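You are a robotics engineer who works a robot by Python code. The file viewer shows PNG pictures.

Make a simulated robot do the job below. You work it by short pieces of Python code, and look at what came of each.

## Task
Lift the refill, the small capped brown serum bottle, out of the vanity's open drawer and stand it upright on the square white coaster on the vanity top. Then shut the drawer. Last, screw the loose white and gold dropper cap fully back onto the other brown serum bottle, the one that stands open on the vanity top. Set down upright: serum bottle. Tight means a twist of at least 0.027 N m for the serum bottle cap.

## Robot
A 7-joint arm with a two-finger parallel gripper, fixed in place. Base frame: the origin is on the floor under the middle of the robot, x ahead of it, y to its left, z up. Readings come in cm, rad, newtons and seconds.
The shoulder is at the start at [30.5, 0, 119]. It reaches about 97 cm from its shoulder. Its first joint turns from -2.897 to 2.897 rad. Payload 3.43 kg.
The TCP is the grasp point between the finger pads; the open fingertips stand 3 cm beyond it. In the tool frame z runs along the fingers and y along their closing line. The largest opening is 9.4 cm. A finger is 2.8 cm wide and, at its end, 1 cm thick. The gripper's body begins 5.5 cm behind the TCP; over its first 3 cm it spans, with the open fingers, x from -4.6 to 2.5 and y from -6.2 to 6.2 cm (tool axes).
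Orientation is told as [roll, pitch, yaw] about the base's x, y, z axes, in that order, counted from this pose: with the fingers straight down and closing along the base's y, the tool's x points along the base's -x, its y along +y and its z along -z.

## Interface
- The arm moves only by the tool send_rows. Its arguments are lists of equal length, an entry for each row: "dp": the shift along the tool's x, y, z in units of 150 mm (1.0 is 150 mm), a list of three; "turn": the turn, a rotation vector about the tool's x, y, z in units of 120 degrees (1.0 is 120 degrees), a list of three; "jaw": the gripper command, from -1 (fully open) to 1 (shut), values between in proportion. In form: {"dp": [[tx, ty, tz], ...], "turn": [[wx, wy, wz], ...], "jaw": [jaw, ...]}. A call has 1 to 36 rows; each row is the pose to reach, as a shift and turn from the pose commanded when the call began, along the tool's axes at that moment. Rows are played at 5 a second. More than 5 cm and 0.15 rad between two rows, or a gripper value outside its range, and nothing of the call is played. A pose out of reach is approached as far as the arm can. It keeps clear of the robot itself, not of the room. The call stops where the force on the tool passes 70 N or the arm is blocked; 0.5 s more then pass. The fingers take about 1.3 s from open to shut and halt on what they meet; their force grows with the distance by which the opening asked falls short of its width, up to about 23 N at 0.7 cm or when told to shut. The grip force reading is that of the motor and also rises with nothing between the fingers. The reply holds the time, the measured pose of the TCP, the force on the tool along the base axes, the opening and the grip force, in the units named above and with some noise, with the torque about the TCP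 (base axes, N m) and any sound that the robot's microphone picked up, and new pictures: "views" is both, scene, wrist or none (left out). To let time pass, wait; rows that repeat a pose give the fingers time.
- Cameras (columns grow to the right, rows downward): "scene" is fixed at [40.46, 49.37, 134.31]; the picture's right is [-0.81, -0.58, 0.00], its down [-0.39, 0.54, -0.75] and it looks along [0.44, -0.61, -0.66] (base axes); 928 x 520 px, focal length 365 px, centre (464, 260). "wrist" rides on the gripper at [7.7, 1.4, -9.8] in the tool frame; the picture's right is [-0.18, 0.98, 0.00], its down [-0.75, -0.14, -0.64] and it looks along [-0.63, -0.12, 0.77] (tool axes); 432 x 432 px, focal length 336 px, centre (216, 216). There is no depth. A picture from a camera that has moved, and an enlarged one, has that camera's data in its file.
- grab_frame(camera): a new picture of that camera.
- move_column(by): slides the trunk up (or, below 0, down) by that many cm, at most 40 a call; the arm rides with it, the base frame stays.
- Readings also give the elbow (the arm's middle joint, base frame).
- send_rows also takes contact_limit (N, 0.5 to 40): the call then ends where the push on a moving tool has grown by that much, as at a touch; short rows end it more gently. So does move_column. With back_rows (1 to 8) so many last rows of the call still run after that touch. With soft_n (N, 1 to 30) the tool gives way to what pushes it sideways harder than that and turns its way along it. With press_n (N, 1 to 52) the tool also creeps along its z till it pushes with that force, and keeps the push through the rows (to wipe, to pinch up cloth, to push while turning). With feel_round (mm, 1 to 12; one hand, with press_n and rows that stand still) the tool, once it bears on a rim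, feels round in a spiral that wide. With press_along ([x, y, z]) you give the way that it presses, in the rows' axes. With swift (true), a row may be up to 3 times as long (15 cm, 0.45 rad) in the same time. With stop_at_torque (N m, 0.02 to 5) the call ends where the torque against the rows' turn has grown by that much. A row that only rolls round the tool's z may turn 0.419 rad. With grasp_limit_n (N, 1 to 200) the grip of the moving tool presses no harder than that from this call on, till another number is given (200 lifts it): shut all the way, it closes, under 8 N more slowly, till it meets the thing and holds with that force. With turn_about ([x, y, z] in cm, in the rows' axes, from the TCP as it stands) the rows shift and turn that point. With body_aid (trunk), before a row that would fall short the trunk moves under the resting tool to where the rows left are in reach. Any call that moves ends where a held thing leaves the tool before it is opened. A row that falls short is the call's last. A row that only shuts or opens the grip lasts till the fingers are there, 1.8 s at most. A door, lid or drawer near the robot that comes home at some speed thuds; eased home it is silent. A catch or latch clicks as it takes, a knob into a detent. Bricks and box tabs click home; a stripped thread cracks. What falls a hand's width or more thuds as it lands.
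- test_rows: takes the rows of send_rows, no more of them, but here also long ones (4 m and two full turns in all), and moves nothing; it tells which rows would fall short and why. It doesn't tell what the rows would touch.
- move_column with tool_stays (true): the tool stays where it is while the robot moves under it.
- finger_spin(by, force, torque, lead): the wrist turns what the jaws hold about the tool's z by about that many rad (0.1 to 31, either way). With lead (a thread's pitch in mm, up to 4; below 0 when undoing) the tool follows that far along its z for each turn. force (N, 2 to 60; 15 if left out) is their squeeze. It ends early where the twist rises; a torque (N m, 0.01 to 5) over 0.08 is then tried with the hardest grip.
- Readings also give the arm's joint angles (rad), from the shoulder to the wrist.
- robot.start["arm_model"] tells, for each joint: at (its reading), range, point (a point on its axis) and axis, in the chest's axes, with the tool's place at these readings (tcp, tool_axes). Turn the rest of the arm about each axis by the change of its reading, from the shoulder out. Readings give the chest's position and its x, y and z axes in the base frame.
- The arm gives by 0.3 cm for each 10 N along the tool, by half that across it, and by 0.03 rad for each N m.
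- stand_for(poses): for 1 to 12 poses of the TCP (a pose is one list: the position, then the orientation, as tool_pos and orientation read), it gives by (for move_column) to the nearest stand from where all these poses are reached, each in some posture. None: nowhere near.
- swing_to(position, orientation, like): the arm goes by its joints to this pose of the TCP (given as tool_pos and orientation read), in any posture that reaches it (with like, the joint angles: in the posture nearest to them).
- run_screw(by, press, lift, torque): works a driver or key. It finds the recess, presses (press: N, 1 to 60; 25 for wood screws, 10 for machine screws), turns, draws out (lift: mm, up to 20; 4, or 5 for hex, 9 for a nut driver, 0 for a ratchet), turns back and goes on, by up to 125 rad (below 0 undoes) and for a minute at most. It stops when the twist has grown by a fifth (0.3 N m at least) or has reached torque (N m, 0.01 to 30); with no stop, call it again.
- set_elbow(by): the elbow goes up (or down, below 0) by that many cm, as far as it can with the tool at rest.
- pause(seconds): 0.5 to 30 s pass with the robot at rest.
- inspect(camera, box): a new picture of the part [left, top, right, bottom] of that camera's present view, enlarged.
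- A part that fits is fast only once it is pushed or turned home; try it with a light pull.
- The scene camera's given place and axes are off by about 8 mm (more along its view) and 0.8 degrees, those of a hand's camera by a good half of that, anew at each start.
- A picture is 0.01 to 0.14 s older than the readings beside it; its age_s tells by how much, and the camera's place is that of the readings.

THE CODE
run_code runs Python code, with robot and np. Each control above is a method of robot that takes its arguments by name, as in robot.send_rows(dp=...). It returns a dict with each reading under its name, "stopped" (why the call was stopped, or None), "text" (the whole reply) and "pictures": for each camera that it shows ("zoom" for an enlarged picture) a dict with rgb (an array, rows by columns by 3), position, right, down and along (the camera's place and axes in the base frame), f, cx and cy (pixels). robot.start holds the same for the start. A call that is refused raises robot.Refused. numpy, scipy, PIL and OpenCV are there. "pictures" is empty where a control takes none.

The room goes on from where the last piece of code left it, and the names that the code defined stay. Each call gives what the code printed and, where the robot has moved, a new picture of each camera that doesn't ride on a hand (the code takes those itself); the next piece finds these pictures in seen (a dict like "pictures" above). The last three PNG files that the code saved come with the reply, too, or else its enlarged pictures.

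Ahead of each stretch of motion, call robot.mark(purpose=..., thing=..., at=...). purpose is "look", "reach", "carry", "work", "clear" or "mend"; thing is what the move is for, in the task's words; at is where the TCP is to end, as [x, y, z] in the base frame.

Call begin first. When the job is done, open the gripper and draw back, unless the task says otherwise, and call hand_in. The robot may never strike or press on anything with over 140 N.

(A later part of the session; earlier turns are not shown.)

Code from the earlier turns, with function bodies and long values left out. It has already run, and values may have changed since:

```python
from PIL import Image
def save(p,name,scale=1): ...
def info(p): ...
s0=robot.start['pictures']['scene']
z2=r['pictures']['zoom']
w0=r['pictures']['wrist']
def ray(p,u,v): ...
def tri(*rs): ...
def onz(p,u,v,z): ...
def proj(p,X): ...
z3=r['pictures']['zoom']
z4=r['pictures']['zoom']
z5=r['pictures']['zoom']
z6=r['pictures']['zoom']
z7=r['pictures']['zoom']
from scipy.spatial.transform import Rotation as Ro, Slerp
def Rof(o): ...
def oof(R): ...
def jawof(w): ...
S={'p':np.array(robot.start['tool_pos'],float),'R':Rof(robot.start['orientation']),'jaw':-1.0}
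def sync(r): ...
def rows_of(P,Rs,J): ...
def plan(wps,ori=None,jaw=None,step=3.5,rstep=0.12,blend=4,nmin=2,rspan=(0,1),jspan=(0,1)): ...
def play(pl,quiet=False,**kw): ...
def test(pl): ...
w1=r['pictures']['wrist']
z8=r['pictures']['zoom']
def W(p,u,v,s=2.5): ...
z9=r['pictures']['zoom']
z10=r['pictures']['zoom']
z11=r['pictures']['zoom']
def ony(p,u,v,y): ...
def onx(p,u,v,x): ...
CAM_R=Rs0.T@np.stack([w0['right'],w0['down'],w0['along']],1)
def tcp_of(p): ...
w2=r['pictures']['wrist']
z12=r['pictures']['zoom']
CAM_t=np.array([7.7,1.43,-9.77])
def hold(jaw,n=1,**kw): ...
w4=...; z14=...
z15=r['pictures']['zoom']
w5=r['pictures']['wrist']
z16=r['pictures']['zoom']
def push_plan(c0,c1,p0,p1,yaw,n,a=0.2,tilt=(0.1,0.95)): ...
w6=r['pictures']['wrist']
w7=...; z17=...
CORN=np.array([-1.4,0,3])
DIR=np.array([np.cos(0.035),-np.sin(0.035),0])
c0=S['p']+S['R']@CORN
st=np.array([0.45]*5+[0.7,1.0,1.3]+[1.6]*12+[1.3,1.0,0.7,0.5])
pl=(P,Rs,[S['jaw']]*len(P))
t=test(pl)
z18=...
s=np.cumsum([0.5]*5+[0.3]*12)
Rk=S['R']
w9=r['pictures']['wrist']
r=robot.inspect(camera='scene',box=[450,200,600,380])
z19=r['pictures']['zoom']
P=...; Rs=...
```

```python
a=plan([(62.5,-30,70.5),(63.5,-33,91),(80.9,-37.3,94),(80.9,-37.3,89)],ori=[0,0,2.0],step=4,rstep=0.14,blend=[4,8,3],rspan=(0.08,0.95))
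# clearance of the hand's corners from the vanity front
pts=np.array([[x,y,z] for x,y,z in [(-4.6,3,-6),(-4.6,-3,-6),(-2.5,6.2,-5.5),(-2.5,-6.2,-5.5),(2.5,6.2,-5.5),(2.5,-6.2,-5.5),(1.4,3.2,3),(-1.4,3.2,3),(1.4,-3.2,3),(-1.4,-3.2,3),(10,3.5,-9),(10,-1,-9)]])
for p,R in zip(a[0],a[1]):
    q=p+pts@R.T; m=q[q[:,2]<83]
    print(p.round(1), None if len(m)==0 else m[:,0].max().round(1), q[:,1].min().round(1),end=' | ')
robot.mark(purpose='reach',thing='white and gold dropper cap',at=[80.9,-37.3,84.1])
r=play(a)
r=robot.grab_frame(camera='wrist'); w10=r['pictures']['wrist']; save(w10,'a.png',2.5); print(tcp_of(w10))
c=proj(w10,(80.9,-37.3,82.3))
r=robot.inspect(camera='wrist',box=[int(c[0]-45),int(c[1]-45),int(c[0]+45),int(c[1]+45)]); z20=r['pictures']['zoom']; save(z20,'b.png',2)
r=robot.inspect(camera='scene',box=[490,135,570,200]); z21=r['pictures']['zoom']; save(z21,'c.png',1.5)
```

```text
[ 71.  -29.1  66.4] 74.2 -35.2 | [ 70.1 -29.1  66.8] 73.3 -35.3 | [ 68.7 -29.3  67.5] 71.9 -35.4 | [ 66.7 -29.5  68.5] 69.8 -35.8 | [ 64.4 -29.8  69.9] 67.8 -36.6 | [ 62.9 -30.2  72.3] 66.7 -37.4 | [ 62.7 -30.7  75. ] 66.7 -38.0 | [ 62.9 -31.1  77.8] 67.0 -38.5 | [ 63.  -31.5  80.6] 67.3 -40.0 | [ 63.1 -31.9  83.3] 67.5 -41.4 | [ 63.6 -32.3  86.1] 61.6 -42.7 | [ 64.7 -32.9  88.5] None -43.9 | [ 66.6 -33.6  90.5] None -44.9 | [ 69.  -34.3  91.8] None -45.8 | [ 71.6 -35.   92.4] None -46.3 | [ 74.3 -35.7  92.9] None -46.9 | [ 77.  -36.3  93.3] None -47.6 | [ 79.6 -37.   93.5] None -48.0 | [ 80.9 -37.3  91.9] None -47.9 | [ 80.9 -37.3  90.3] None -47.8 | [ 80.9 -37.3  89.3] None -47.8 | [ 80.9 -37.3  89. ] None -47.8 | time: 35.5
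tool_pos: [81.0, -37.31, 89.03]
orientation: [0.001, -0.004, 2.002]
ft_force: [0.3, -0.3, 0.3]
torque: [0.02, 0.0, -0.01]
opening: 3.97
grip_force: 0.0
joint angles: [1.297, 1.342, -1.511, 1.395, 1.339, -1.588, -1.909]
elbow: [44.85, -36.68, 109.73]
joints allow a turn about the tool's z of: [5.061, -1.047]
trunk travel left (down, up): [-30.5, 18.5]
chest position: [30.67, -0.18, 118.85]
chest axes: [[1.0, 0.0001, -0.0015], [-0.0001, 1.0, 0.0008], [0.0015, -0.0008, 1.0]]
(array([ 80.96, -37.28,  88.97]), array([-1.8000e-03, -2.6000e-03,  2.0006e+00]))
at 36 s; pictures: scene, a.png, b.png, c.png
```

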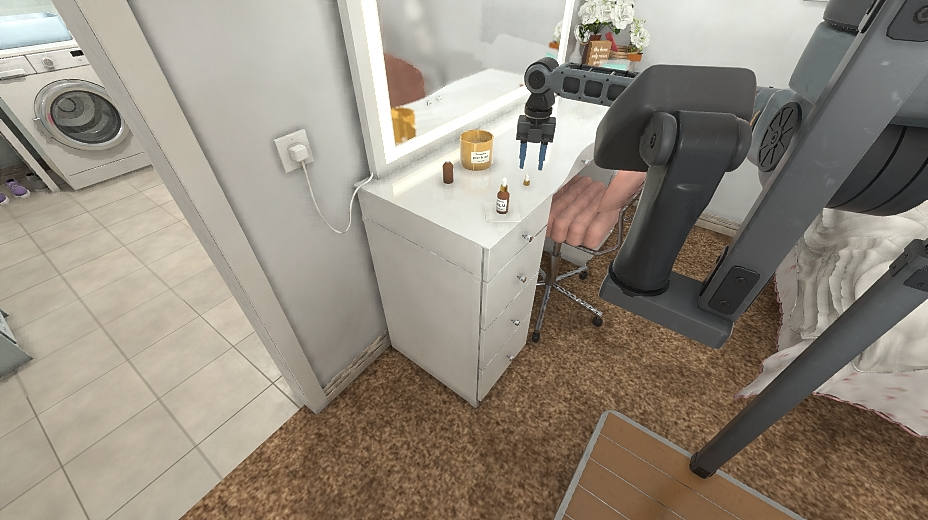

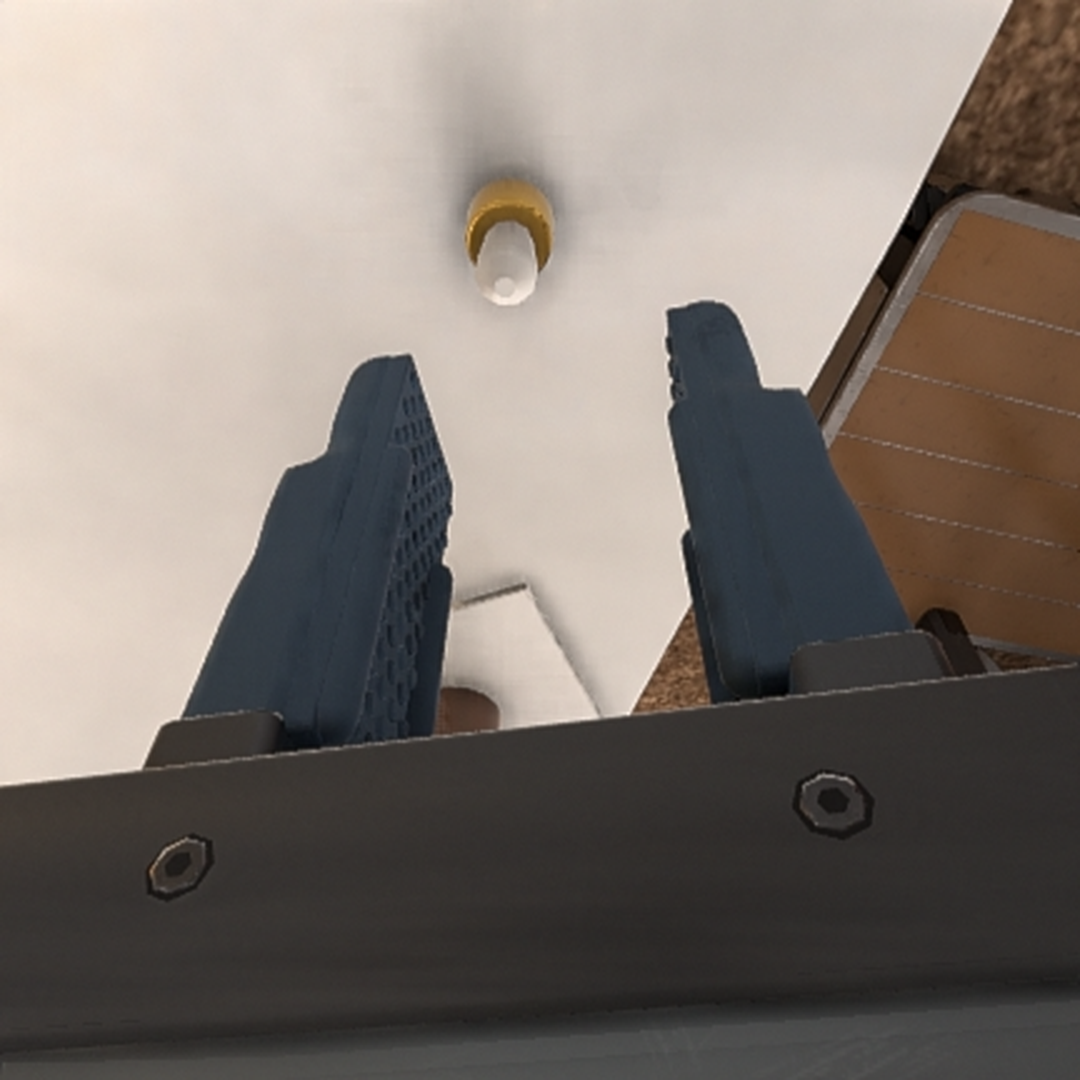

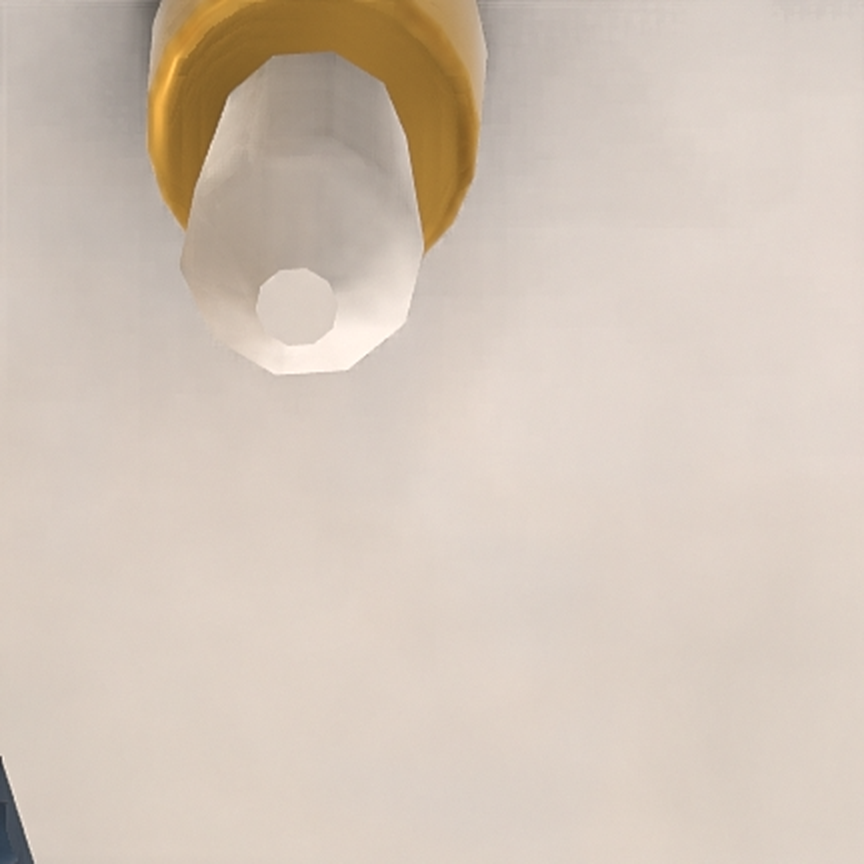

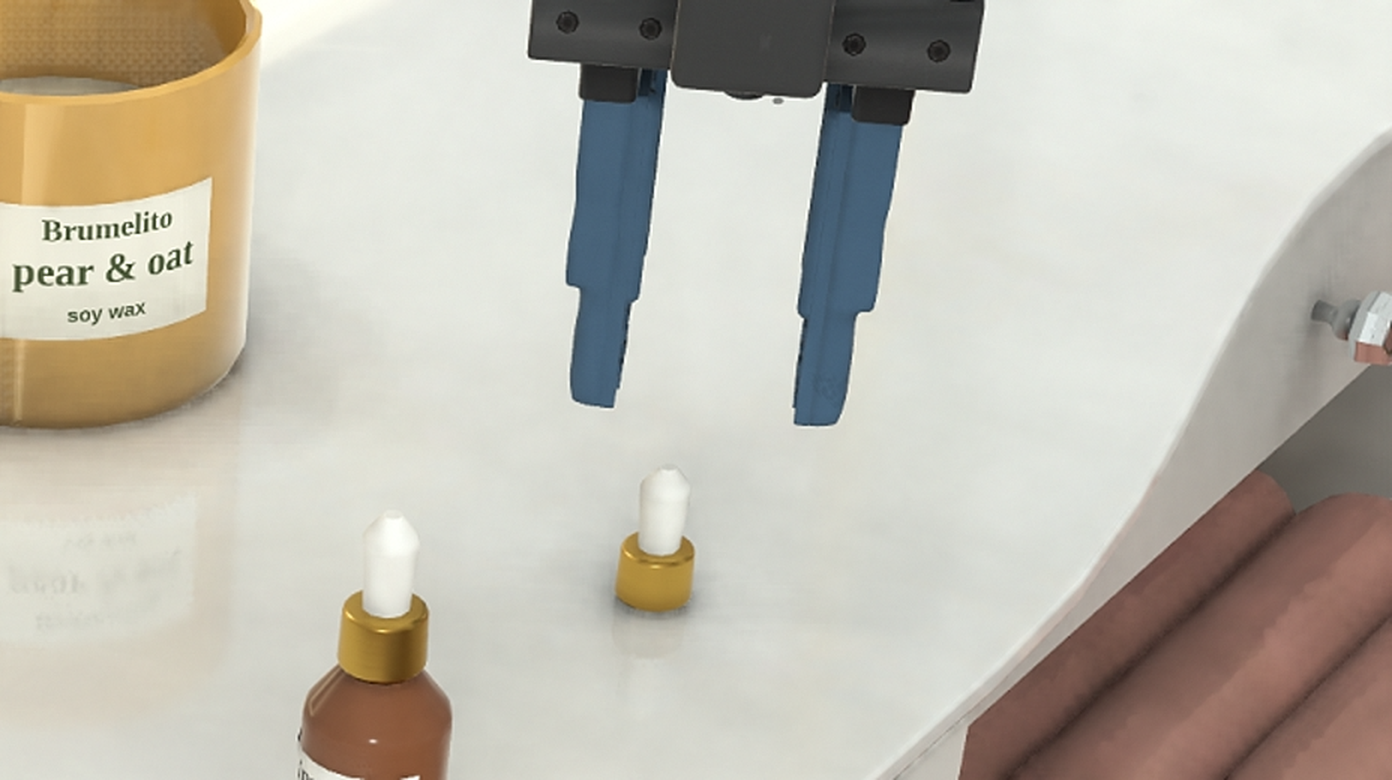

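```python
from scipy.optimize import least_squares
def camR(p): return np.stack([p['right'],p['down'],p['along']],1)
def is_scene(p): return abs(p['position'][1]-49.37)<0.01
poses={'0':w0,'1':w1,'2':w2,'4':w4,'5':w5,'7':w7,'10':w10}
nom={k:(tcp_of(p)[0],Rof(tcp_of(p)[1])) for k,p in poses.items()}
# (picture, pose key, u, v, scale)
FING=[(w10,'10',411,354,2.5,1,-1,3.96),(w10,'10',667,309,2.5,1,1,3.96),(w10,'10',453,487,2.5,-1,-1,3.96),
(w2,'2',431,351,2.5,1,-1,3.21),(w2,'2',645,313,2.5,1,1,3.21),(w2,'2',472,485,2.5,-1,-1,3.21),
(w1,'1',376,361,2.5,1,-1,5.15),(w1,'1',706,303,2.5,1,1,5.15),(w1,'1',421,492,2.5,-1,-1,5.15),
(w0,'0',200,304,2,1,-1,9.39),(w0,'0',677,222,2,1,1,9.39),(w0,'0',248,406,2,-1,-1,9.39),(w0,'0',673,345,2,-1,1,9.39),
(z15,'4',248,350,2,1,-1,1.64),(z15,'4',527,298,2,1,1,1.64),
(z21,'10',614,407,1.5,-1,-1,3.96),(z21,'10',795,424,1.5,-1,1,3.96),
(z14,'4',701,370,1.5,1,1,1.64),(z14,'4',738,344,1.5,1,-1,1.64),(z16,'5',688,436,1.5,1,1,1.64),(z16,'5',724,411,1.5,1,-1,1.64),
(z6,'0',603,621,1.5,-1,-1,9.39)]
PTS={'captip':[(z21,None,669,468,1.5),(z20,'10',297,306,2),(z7,'0',96,836,2)],
'reftip':[(z21,None,392,515,1.5),(w6,'5',335,311,1.5)],
'c2':[(w10,'10',526,589,2.5),(w4,'4',326,275,2.5),(w5,'5',306,296,2.5),(z7,'0',391,667,2),(z14,None,758,537,1.5)],
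'c4':[(w4,'4',792,219,2.5),(w5,'5',819,240,2.5),(z14,None,488,706,1.5)],
'c1':[(z7,'0',611,476,2),(z14,None,792,705,1.5)],
'c3':[(z7,'0',572,816,2),(z14,None,474,538,1.5)],
'yel':[(w1,'1',823,325,2.5),(w2,'2',1001,475,2.5),(z3,None,304,207,1)],
'pk':[(z10,'1',575,264,2),(z3,None,421,343,1)],
'pink':[(w1,'1',668,597,2.5),(z8,None,573,331,1.5)],
'blue':[(w1,'1',738,172,2.5),(w2,'2',884,274,2.5),(z3,None,455,236,1)],
'rt0':[(z9,'1',385,690,2),(z12,'2',433,690,2)]}
def solve():
    global names,keys,XS
    names=list(PTS);keys=list(poses)
    x0=np.r_[np.zeros(12),1.4,0.15,3.0,np.zeros(6*len(keys)),np.concatenate([tri(*[W(o[0],o[2],o[3],o[4]) for o in PTS[n]])[0] for n in names])]
    def res(x):
        r=[x[0:3]/0.6,x[3:6]/0.012,x[6:9]/0.35,x[9:12]/0.008,[(x[12]-1.4)/0.05,(x[13]-0.15)/0.1,(x[14]-3)/0.05]]
        for i,k in enumerate(keys): r+=[x[15+6*i:18+6*i]/0.08,x[18+6*i:21+6*i]/0.003]
        for p,k,u,v,s,sx,sy,w in FING:
            t,R=pose(x,k);c=cam(x,p,k);X=t+R@np.array([sx*x[12],sy*(w/2+x[13]),x[14]])
            r.append((pj(c,X)-np.array([u,v])/s)/c['f']*np.linalg.norm(X-c['position'])/0.06)
        for j,n in enumerate(names):
            X=x[15+6*len(keys)+3*j:][:3]
            for p,k,u,v,s in PTS[n]:
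                c=cam(x,p,k);r.append((pj(c,X)-np.array([u,v])/s)/c['f']*np.linalg.norm(X-c['position'])/0.05)
        return np.concatenate(r)
    o=least_squares(res,x0,loss='soft_l1');XS=o.x
    print('rms',np.sqrt(np.mean(o.fun**2)),XS[:15].round(3))
    for j,n in enumerate(names): print(n,XS[15+6*len(keys)+3*j:][:3].round(2))
    for k in keys: print(k,pose(XS,k)[0].round(2),oof(pose(XS,k)[1]).round(3))
def pose(x,k):
    i=keys.index(k);return nom[k][0]+x[15+6*i:18+6*i],Ro.from_rotvec(x[18+6*i:21+6*i]).as_matrix()@nom[k][1]
def cam(x,p,k):
    c=dict(p)
    if is_scene(p): pos=p['position']+x[:3];M=Ro.from_rotvec(x[3:6]).as_matrix()@camR(p)
    else:
        t,R=pose(x,k) if isinstance(k,str) else k
        pos=t+R@(CAM_t+x[6:9]);M=R@Ro.from_rotvec(x[9:12]).as_matrix()@CAM_R
    c.update(position=pos,right=M[:,0],down=M[:,1],along=M[:,2]);return c
def pj(p,X):
    d=np.asarray(X)-p['position'];z=d@p['along']
    return np.stack([p['cx']+p['f']*(d@p['right'])/z,p['cy']+p['f']*(d@p['down'])/z],-1)
solve()
```

```text
rms 0.42539111272998165 [ 3.820e-01 -6.290e-01  1.450e-01  9.000e-03  2.000e-03  8.000e-03
 -4.210e-01 -2.000e-01  4.100e-01  7.000e-03  3.000e-03 -0.000e+00
  1.369e+00  1.050e-01  2.996e+00]
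captip [ 82.01 -37.95  83.24]
reftip [ 80.24 -21.63  89.92]
c2 [ 79.25 -27.74  80.24]
c4 [ 81.12 -15.34  80.15]
c1 [ 73.98 -20.6   80.16]
c3 [ 86.44 -22.47  80.25]
yel [ 56.33 -22.72  58.97]
pk [ 50.41 -19.07  59.12]
pink [ 59.91 -28.46  65.83]
blue [ 51.38 -24.99  58.64]
rt0 [ 51.99 -31.7   58.9 ]
0 [ 64.31 -26.82 104.68] [-0.002  0.003  0.002]
1 [ 50.85 -30.12  73.1 ] [ 0.001 -0.001  0.001]
2 [ 50.99 -31.15  64.17] [-0.004  0.001 -0.079]
4 [ 79.16 -21.4   93.01] [-0.    -0.    -0.078]
5 [ 79.46 -21.53  90.75] [-0.001 -0.001 -0.076]
7 [ 40.46 -27.85  67.89] [-0.002 -0.097 -0.03 ]
10 [ 80.95 -37.29  88.95] [-0.002 -0.002  2.   ]
at 36 s; pictures: none, as the robot has not moved
```

```python
def SC(p): return cam(XS,p,None)
def zfront(p,u,v,s,xy,r):
    o,d=ray(SC(p),u/s,v/s);h=d[:2]/np.linalg.norm(d[:2]);t=((np.array(xy)-o[:2])@h-r)/np.linalg.norm(d[:2]);return round(float(o[2]+t*d[2]),2)
def width(p,px,s,X): c=SC(p);return round(px/s/c['f']*((np.array(X)-c['position'])@c['along']),2)
cxy=(82.01,-37.95);rxy=(80.24,-21.63)
print('cap dia',width(z5,83,1,(*cxy,81)),'base',zfront(z5,449,338,1,cxy,0.88),'collar top',zfront(z5,456,270,1,cxy,0))
print('refill dia',width(z17,106,1.5,(*rxy,85)),'collar',width(z17,63,1.5,(*rxy,87.5)),'base',zfront(z17,627,642,1.5,rxy,1.42),'collar bottom',zfront(z21,381,683,1.5,rxy,0.88),'collar top',zfront(z21,386,610,1.5,rxy,0))
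for zt in [79.7,79.9,80.1]:
    o,d=ray(SC(z4),445,420);q=o+d*(zt-o[2])/d[2];h=d[:2]/np.linalg.norm(d[:2]);b=q[:2]+1.42*h
    print(zt,b.round(2),'neck top',zfront(z4,435,121,1,b,0),'neck base',zfront(z4,435,159,1,b,0.55),'neck dia',width(z4,48,1,(*b,87)),'dia',width(z4,137,1,(*b,85)))
c=proj(cam(XS,w10,'10'),(*cxy,81.5))
r=robot.inspect(camera='wrist',box=[int(c[0]-38),int(c[1]-38),int(c[0]+38),int(c[1]+38)]); z22=r['pictures']['zoom']
from PIL import ImageDraw
def overlay(p,c,circles,name,s=2):
    im=Image.fromarray(np.asarray(p['rgb']).astype(np.uint8));im=im.resize((int(im.width*s),int(im.height*s)),Image.LANCZOS);dr=ImageDraw.Draw(im)
    th=np.linspace(0,2*np.pi,41)
    for (x,y,z,rad) in circles:
        q=pj(c,np.stack([x+rad*np.cos(th),y+rad*np.sin(th),z+0*th],1))*s
        for a in q: dr.ellipse([a[0]-1,a[1]-1,a[0]+1,a[1]+1],fill=(255,0,0))
    im.save(name)
overlay(z22,cam(XS,z22,'10'),[(*cxy,79.95,0.88),(*cxy,81.2,0.88),(*cxy,83.24,0.19)],'a.png')
overlay(z5,SC(z5),[(*cxy,79.95,0.88),(*cxy,81.2,0.88),(*cxy,83.24,0.19)],'b.png',1.5)
```

```text
cap dia 1.85 base 79.88 collar top 81.1
refill dia 3.11 collar 1.81 base 80.25 collar bottom 86.53 collar top 87.74
79.7 [101.76 -26.18] neck top 86.65 neck base 85.98 neck dia 1.1 dia 3.18
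79.9 [101.54 -25.91] neck top 86.82 neck base 86.16 neck dia 1.1 dia 3.17
80.1 [101.32 -25.64] neck top 86.99 neck base 86.33 neck dia 1.1 dia 3.17
at 36 s; pictures: a.png, b.png
```

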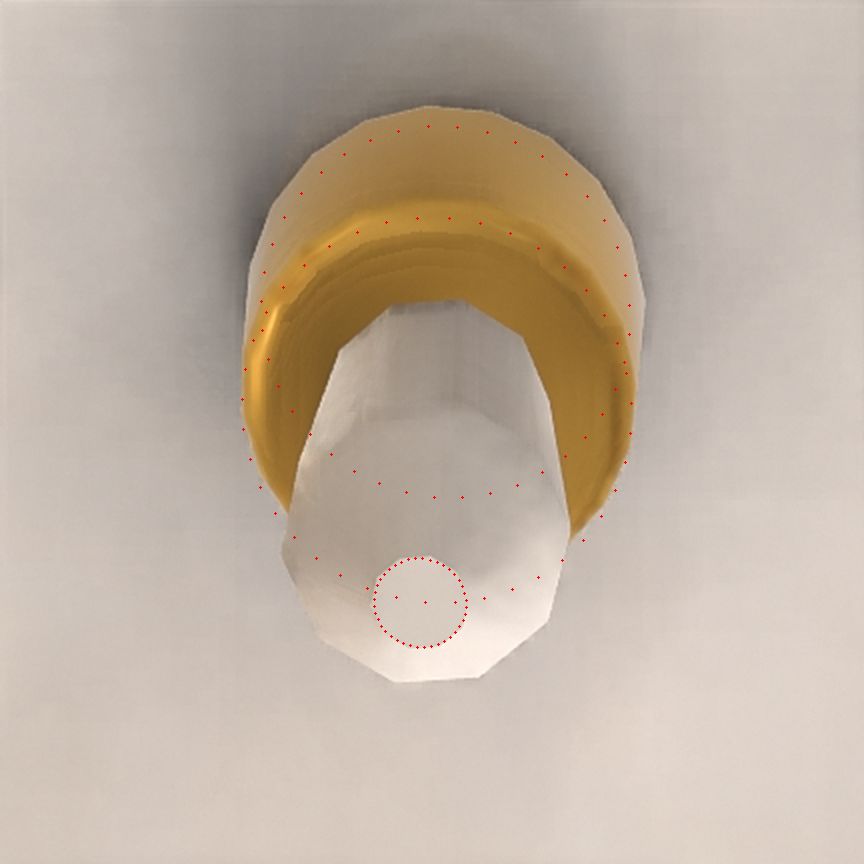

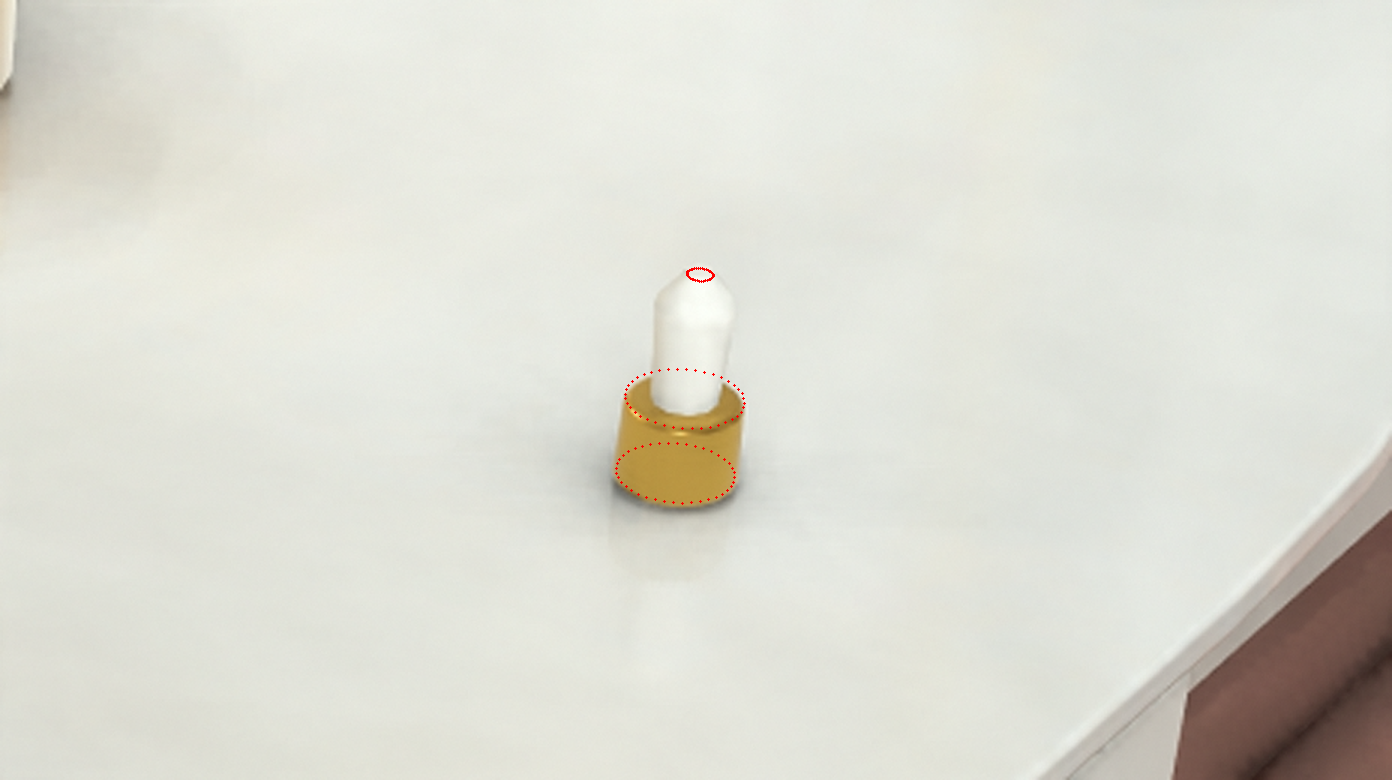

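```python
for x in [101.6,102.2,102.8,103.4,104,105]:
    print(x,end=' ');test(plan([(85,-35,94),(x,-26,94),(x,-26,89.4)],ori=[0,0,2.4],step=4))
```

```text
101.6 10 every row is in reach
102.2 10 every row is in reach
102.8 10 would fall short: row 9, 10 (row 9: the arm is stretched; short by 2.8 cm and 0.035 rad; no clear posture reaches the last pose from here; it does with the tool turned by [0.017, -0.524, 0.0] rad about the base axes; with body_aid the robot looks for a place from which the rows are in reach)
103.4 10 would fall short: row 8, 9, 10 (row 8: the arm is stretched; short by 1.0 cm and 0.017 rad; no clear posture reaches the last pose from here; it does with the tool turned by [0.017, -0.524, 0.0] rad about the base axes; with body_aid the robot looks for a place from which the rows are in reach)
104 10 would fall short: row 8, 9, 10 (row 8: the arm is stretched; short by 1.7 cm and 0.017 rad; no clear posture reaches the last pose from here; it does with the tool turned by [0.017, -0.524, 0.0] rad about the base axes; with body_aid the robot looks for a place from which the rows are in reach)
105 10 would fall short: row 8, 9, 10 (row 8: the arm is stretched; short by 2.9 cm and 0.035 rad; no clear posture reaches the last pose from here; it does with the tool turned by [0.017, -0.524, 0.0] rad about the base axes; with body_aid the robot looks for a place from which the rows are in reach)
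at 36 s; pictures: scene
```

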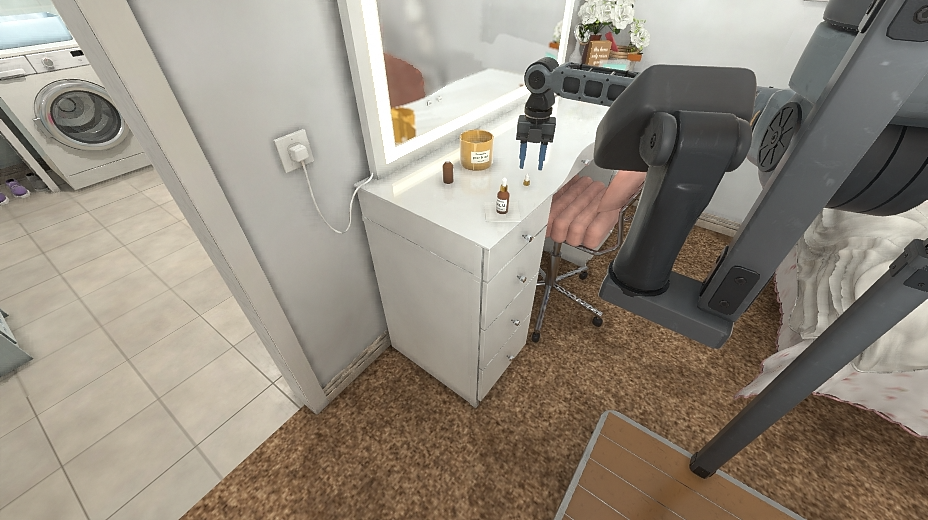

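```python
robot.mark(purpose='reach',thing='white and gold dropper cap',at=[82.0,-37.97,83.25])
r=robot.move_column(by=-4.3);print(r['text'])
S['p']=np.array([80.95,-37.29,88.97-4.3]);Rk=S['R']
r=play(plan([(82.0,-37.97,83.25)],step=0.6),contact_limit=3);S['R']=Rk
r=robot.grab_frame(camera='wrist'); w11=r['pictures']['wrist']; print(tcp_of(w11))
r=robot.inspect(camera='wrist',box=[152,100,292,240]); z23=r['pictures']['zoom']; save(z23,'a.png',2)
r=robot.inspect(camera='scene',box=[500,150,560,200]); z24=r['pictures']['zoom']; save(z24,'b.png',1.5)
```

```text
time: 36.7
tool_pos: [81.03, -37.44, 84.67]
orientation: [0.001, -0.004, 2.001]
ft_force: [-1.0, 0.5, -0.4]
torque: [0.01, 0.01, -0.02]
opening: 3.97
grip_force: 0.1
joint angles: [1.299, 1.346, -1.518, 1.396, 1.344, -1.581, -1.909]
elbow: [44.58, -36.92, 105.94]
trunk travel left (down, up): [-26.2, 22.8]
chest position: [30.66, 0.01, 114.56]
chest axes: [[1.0, 0.0, -0.0015], [0.0, 1.0, 0.0008], [0.0015, -0.0008, 1.0]]
time: 37.9
tool_pos: [81.94, -37.84, 83.32]
orientation: [-0.001, 0.001, 2.001]
ft_force: [0.0, 0.3, 0.8]
torque: [-0.01, 0.02, 0.02]
opening: 3.97
grip_force: 0.0
joint angles: [1.269, 1.332, -1.524, 1.335, 1.325, -1.557, -1.937]
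elbow: [45.97, -36.28, 105.17]
joints allow a turn about the tool's z of: [5.236, -1.047]
trunk travel left (down, up): [-26.2, 22.8]
chest position: [30.66, 0.01, 114.55]
chest axes: [[1.0, 0.0, -0.0015], [0.0, 1.0, 0.0008], [0.0015, -0.0008, 1.0]]
(array([ 81.85, -37.92,  83.28]), array([-0.0032,  0.0029,  2.0017]))
at 38 s; pictures: scene, a.png, b.png
```

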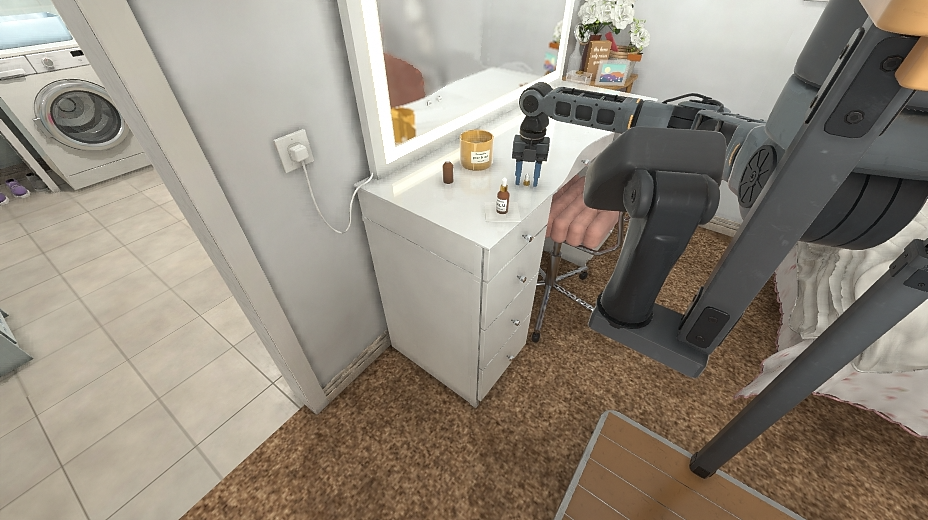

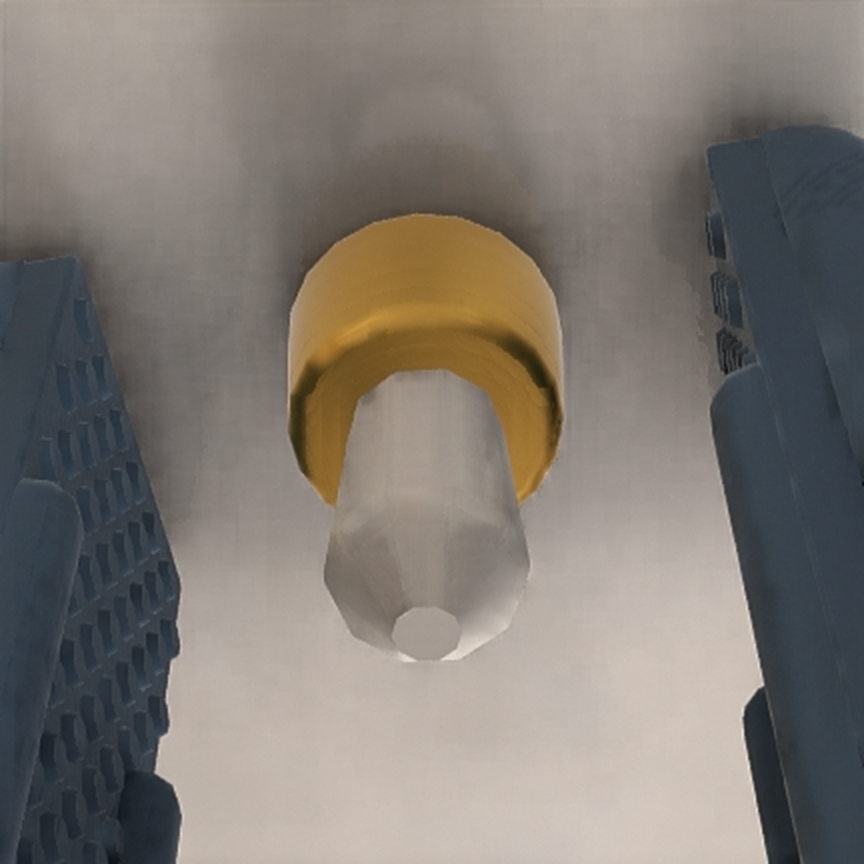

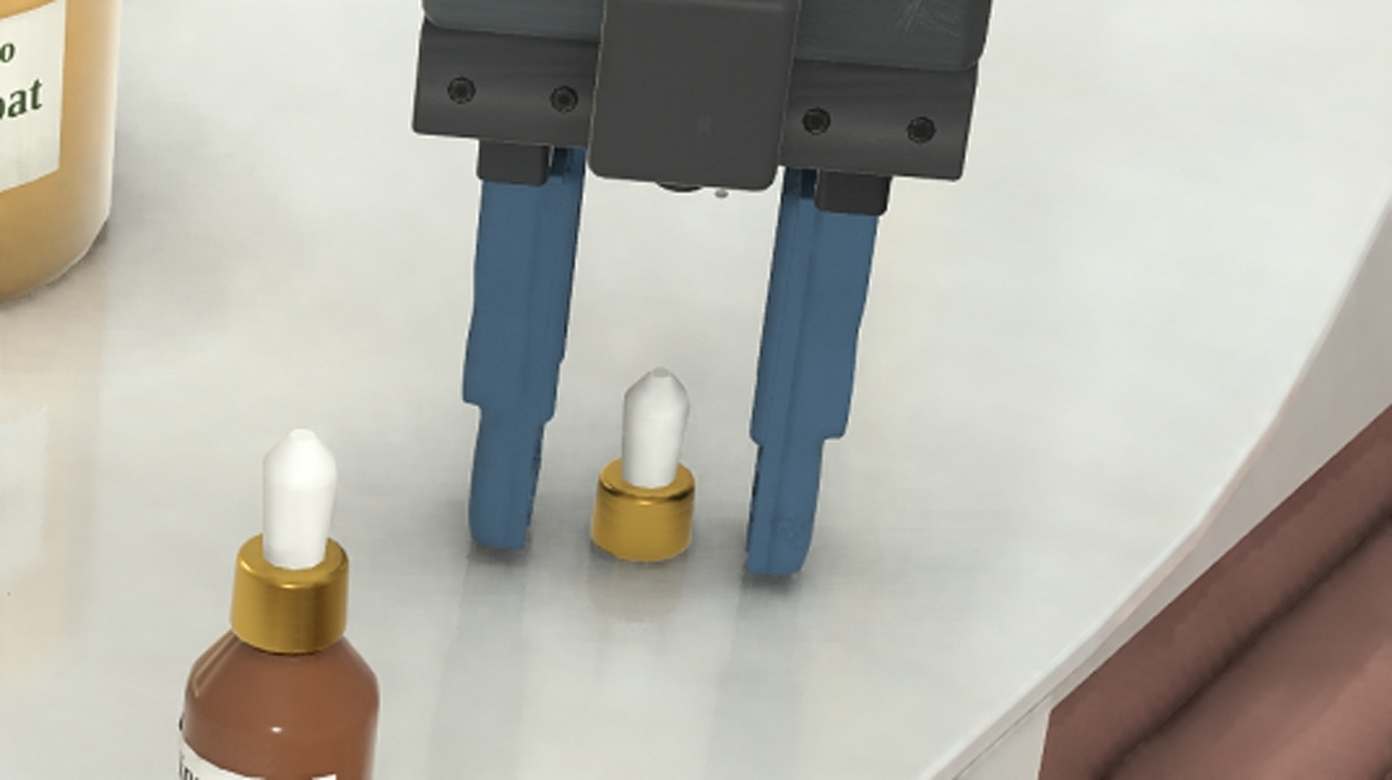

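```python
def addpose(k,p): poses[k]=p;nom[k]=(tcp_of(p)[0],Rof(tcp_of(p)[1]))
addpose('11',w11)
FING+=[(z24,'11',524,549,1.5,-1,-1,3.96),(z24,'11',746,571,1.5,-1,1,3.96),(z23,'11',78,257,2,1,-1,3.96),(z23,'11',706,147,2,1,1,3.96),(z23,'11',181,590,2,-1,-1,3.96)]
PTS['captip']+=[(z23,'11',426,633,2),(z24,None,660,373,1.5)]
solve()
t,R=pose(XS,'11');X=XS[15+6*len(keys):][:3];print('tip in tool',R.T@(X-t))
overlay(z23,cam(XS,z23,'11'),[(X[0],X[1],X[2]-3.36,0.92),(X[0],X[1],X[2]-2.14,0.85),(*X,0.19)],'a.png')
```

```text
rms 0.4299152069131833 [ 5.800e-01 -5.760e-01  9.600e-02  8.000e-03  2.000e-03  6.000e-03
 -4.240e-01 -1.860e-01  4.110e-01  8.000e-03  3.000e-03  1.000e-03
  1.370e+00  9.900e-02  2.995e+00]
captip [ 81.97 -37.99  83.27]
reftip [ 80.23 -21.64  89.92]
c2 [ 79.23 -27.76  80.24]
c4 [ 81.11 -15.37  80.16]
c1 [ 73.98 -20.64  80.15]
c3 [ 86.42 -22.51  80.25]
yel [ 56.31 -22.74  58.98]
pk [ 50.41 -19.09  59.12]
pink [ 59.88 -28.47  65.84]
blue [ 51.36 -25.    58.65]
rt0 [ 51.98 -31.71  58.91]
0 [ 64.3  -26.82 104.69] [-0.002  0.003  0.002]
1 [ 50.84 -30.12  73.1 ] [ 0.001 -0.001  0.001]
2 [ 50.99 -31.15  64.17] [-0.004  0.001 -0.079]
4 [ 79.15 -21.42  93.01] [-0.001 -0.    -0.078]
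5 [ 79.46 -21.54  90.76] [-0.001 -0.001 -0.076]
7 [ 40.46 -27.85  67.89] [-0.002 -0.097 -0.03 ]
10 [ 80.92 -37.32  88.96] [-1.e-03 -2.e-03  2.e+00]
11 [ 81.92 -37.86  83.27] [-0.003  0.003  2.002]
tip in tool [0.14036373 0.00789887 0.00514486]
at 38 s; pictures: a.png
```

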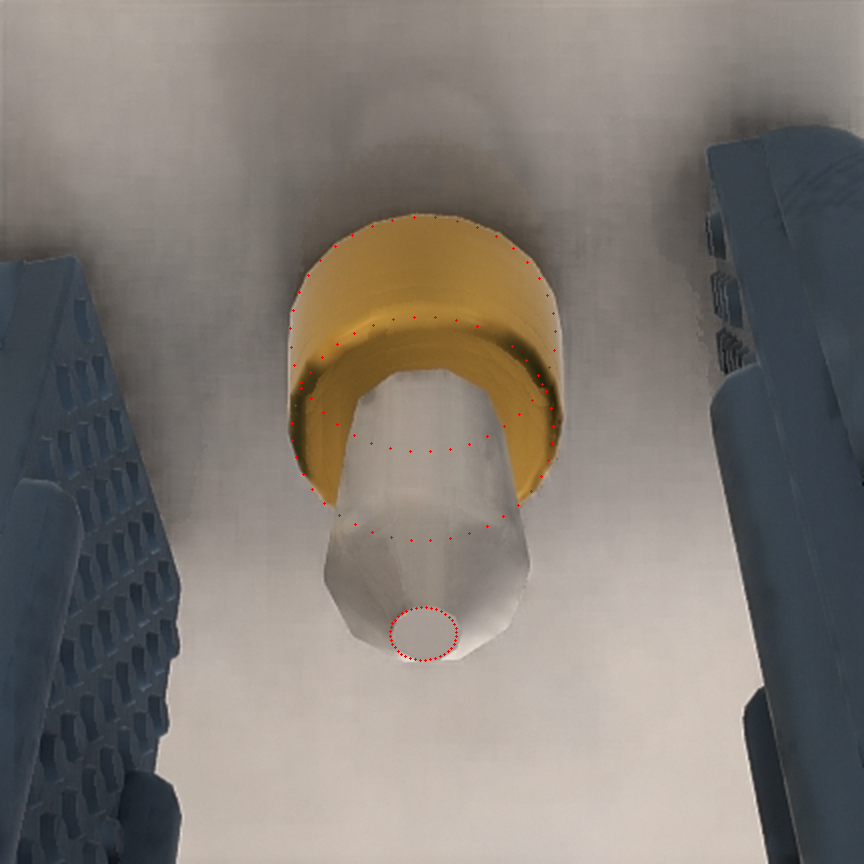

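```python
p=S['p']+S['R']@np.array([0.12,0,0.05])
r=play(([p,p],[S['R']]*2,[jawof(3.0),1.0]),grasp_limit_n=22)
r=robot.grab_frame(camera='wrist'); w12=r['pictures']['wrist']; print(tcp_of(w12))
r=robot.inspect(camera='wrist',box=[152,100,292,240]); z25=r['pictures']['zoom']; save(z25,'a.png',2)
r=robot.inspect(camera='scene',box=[500,150,560,200]); z26=r['pictures']['zoom']; save(z26,'b.png',1.5)
for zt in [79.9]:
    o,d=ray(SC(z4),445,420);q=o+d*(zt-o[2])/d[2];h=d[:2]/np.linalg.norm(d[:2]);b=q[:2]+1.45*h
    print(zt,b.round(2),'neck top',zfront(z4,435,121,1,b,0))
```

```text
time: 38.8
tool_pos: [82.05, -38.0, 83.4]
orientation: [-0.001, 0.0, 2.001]
ft_force: [0.1, 0.1, 0.6]
torque: [0.0, -0.01, 0.02]
opening: 1.72
grip_force: 23.4
joint angles: [1.264, 1.332, -1.522, 1.325, 1.326, -1.557, -1.944]
elbow: [46.18, -36.25, 105.58]
joints allow a turn about the tool's z of: [5.236, -1.047]
trunk travel left (down, up): [-26.2, 22.8]
chest position: [30.66, 0.01, 114.55]
chest axes: [[1.0, 0.0, -0.0015], [0.0, 1.0, 0.0008], [0.0015, -0.0008, 1.0]]
(array([ 82.19, -38.12,  83.32]), array([-3.6000e-03,  1.7000e-03,  2.0019e+00]))
79.9 [101.51 -26.  ] neck top 86.8
at 39 s; pictures: scene, a.png, b.png
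```

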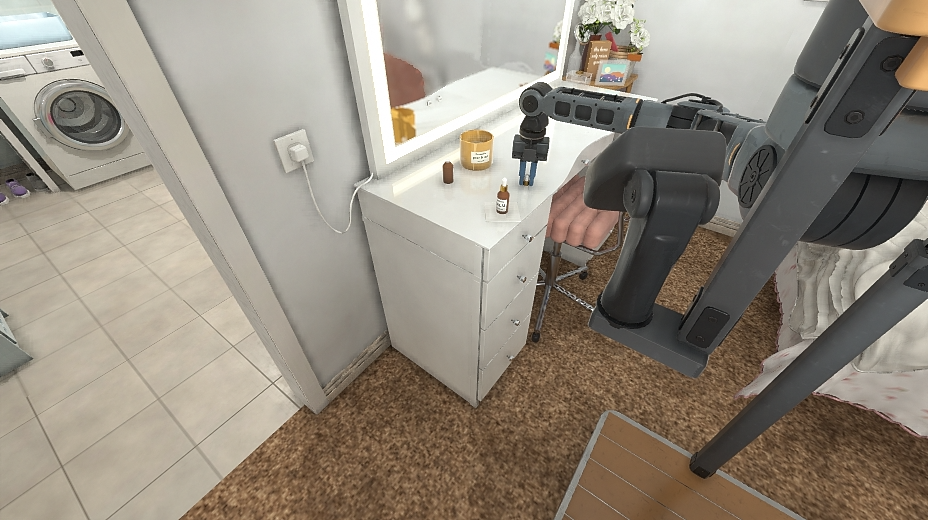

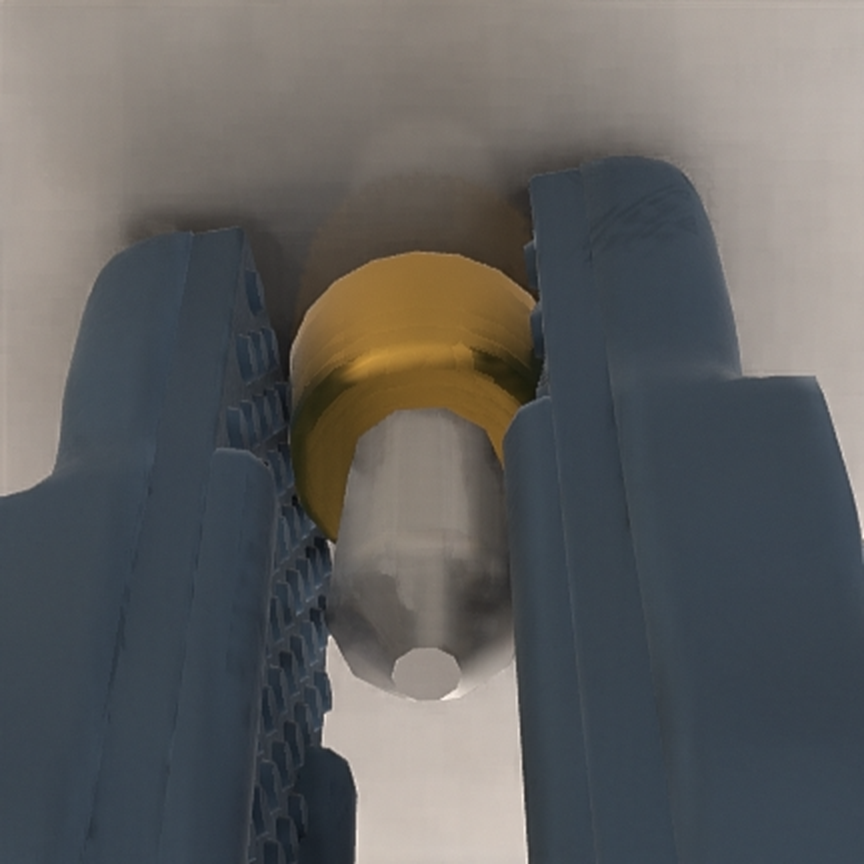

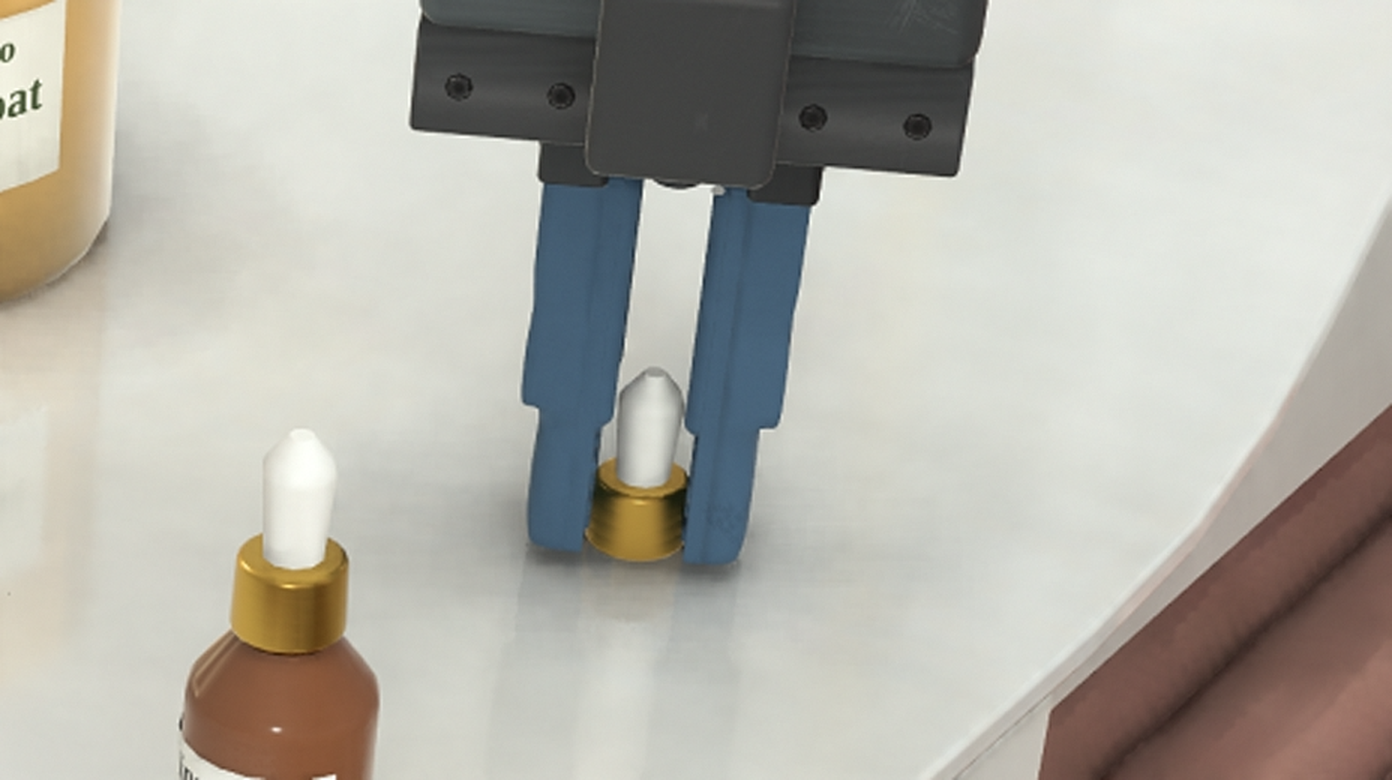

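```python
a=plan([(82.6,-37.7,94.2),(101.5,-26.0,94.2)],ori=[0,0,2.55],step=3.0,blend=7,rspan=(0.15,0.95))
t=test(a)
if 'every row' in t['text']:
    robot.mark(purpose='carry',thing='white and gold dropper cap',at=[101.5,-26.0,89.8])
    r=play(a)
    r=robot.grab_frame(camera='wrist'); w13=r['pictures']['wrist']; print(tcp_of(w13));save(w13,'c.png',2)
    r=robot.inspect(camera='wrist',box=[120,35,320,235]); z27=r['pictures']['zoom']; save(z27,'a.png',2.5)
    r=robot.inspect(camera='scene',box=[415,125,480,190]); z28=r['pictures']['zoom']; save(z28,'b.png',1.5)
```

```text
13 every row is in reach
time: 41.8
tool_pos: [101.55, -25.95, 94.17]
orientation: [-0.001, 0.001, 2.549]
ft_force: [0.6, 0.1, -0.6]
torque: [0.01, -0.01, 0.01]
opening: 1.68
grip_force: 23.1
joint angles: [0.6, 1.541, -1.429, 0.538, 1.433, -1.616, -2.616]
elbow: [66.05, -19.61, 113.85]
joints allow a turn about the tool's z of: [5.585, -0.349]
trunk travel left (down, up): [-26.2, 22.8]
chest position: [30.71, -0.01, 114.35]
chest axes: [[1.0, 0.0, -0.0018], [0.0, 1.0, 0.0004], [0.0018, -0.0004, 1.0]]
(array([101.4 , -25.93,  94.38]), array([-1.9000e-03,  1.9000e-03,  2.5499e+00]))
at 42 s; pictures: scene, c.png, a.png, b.png
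```

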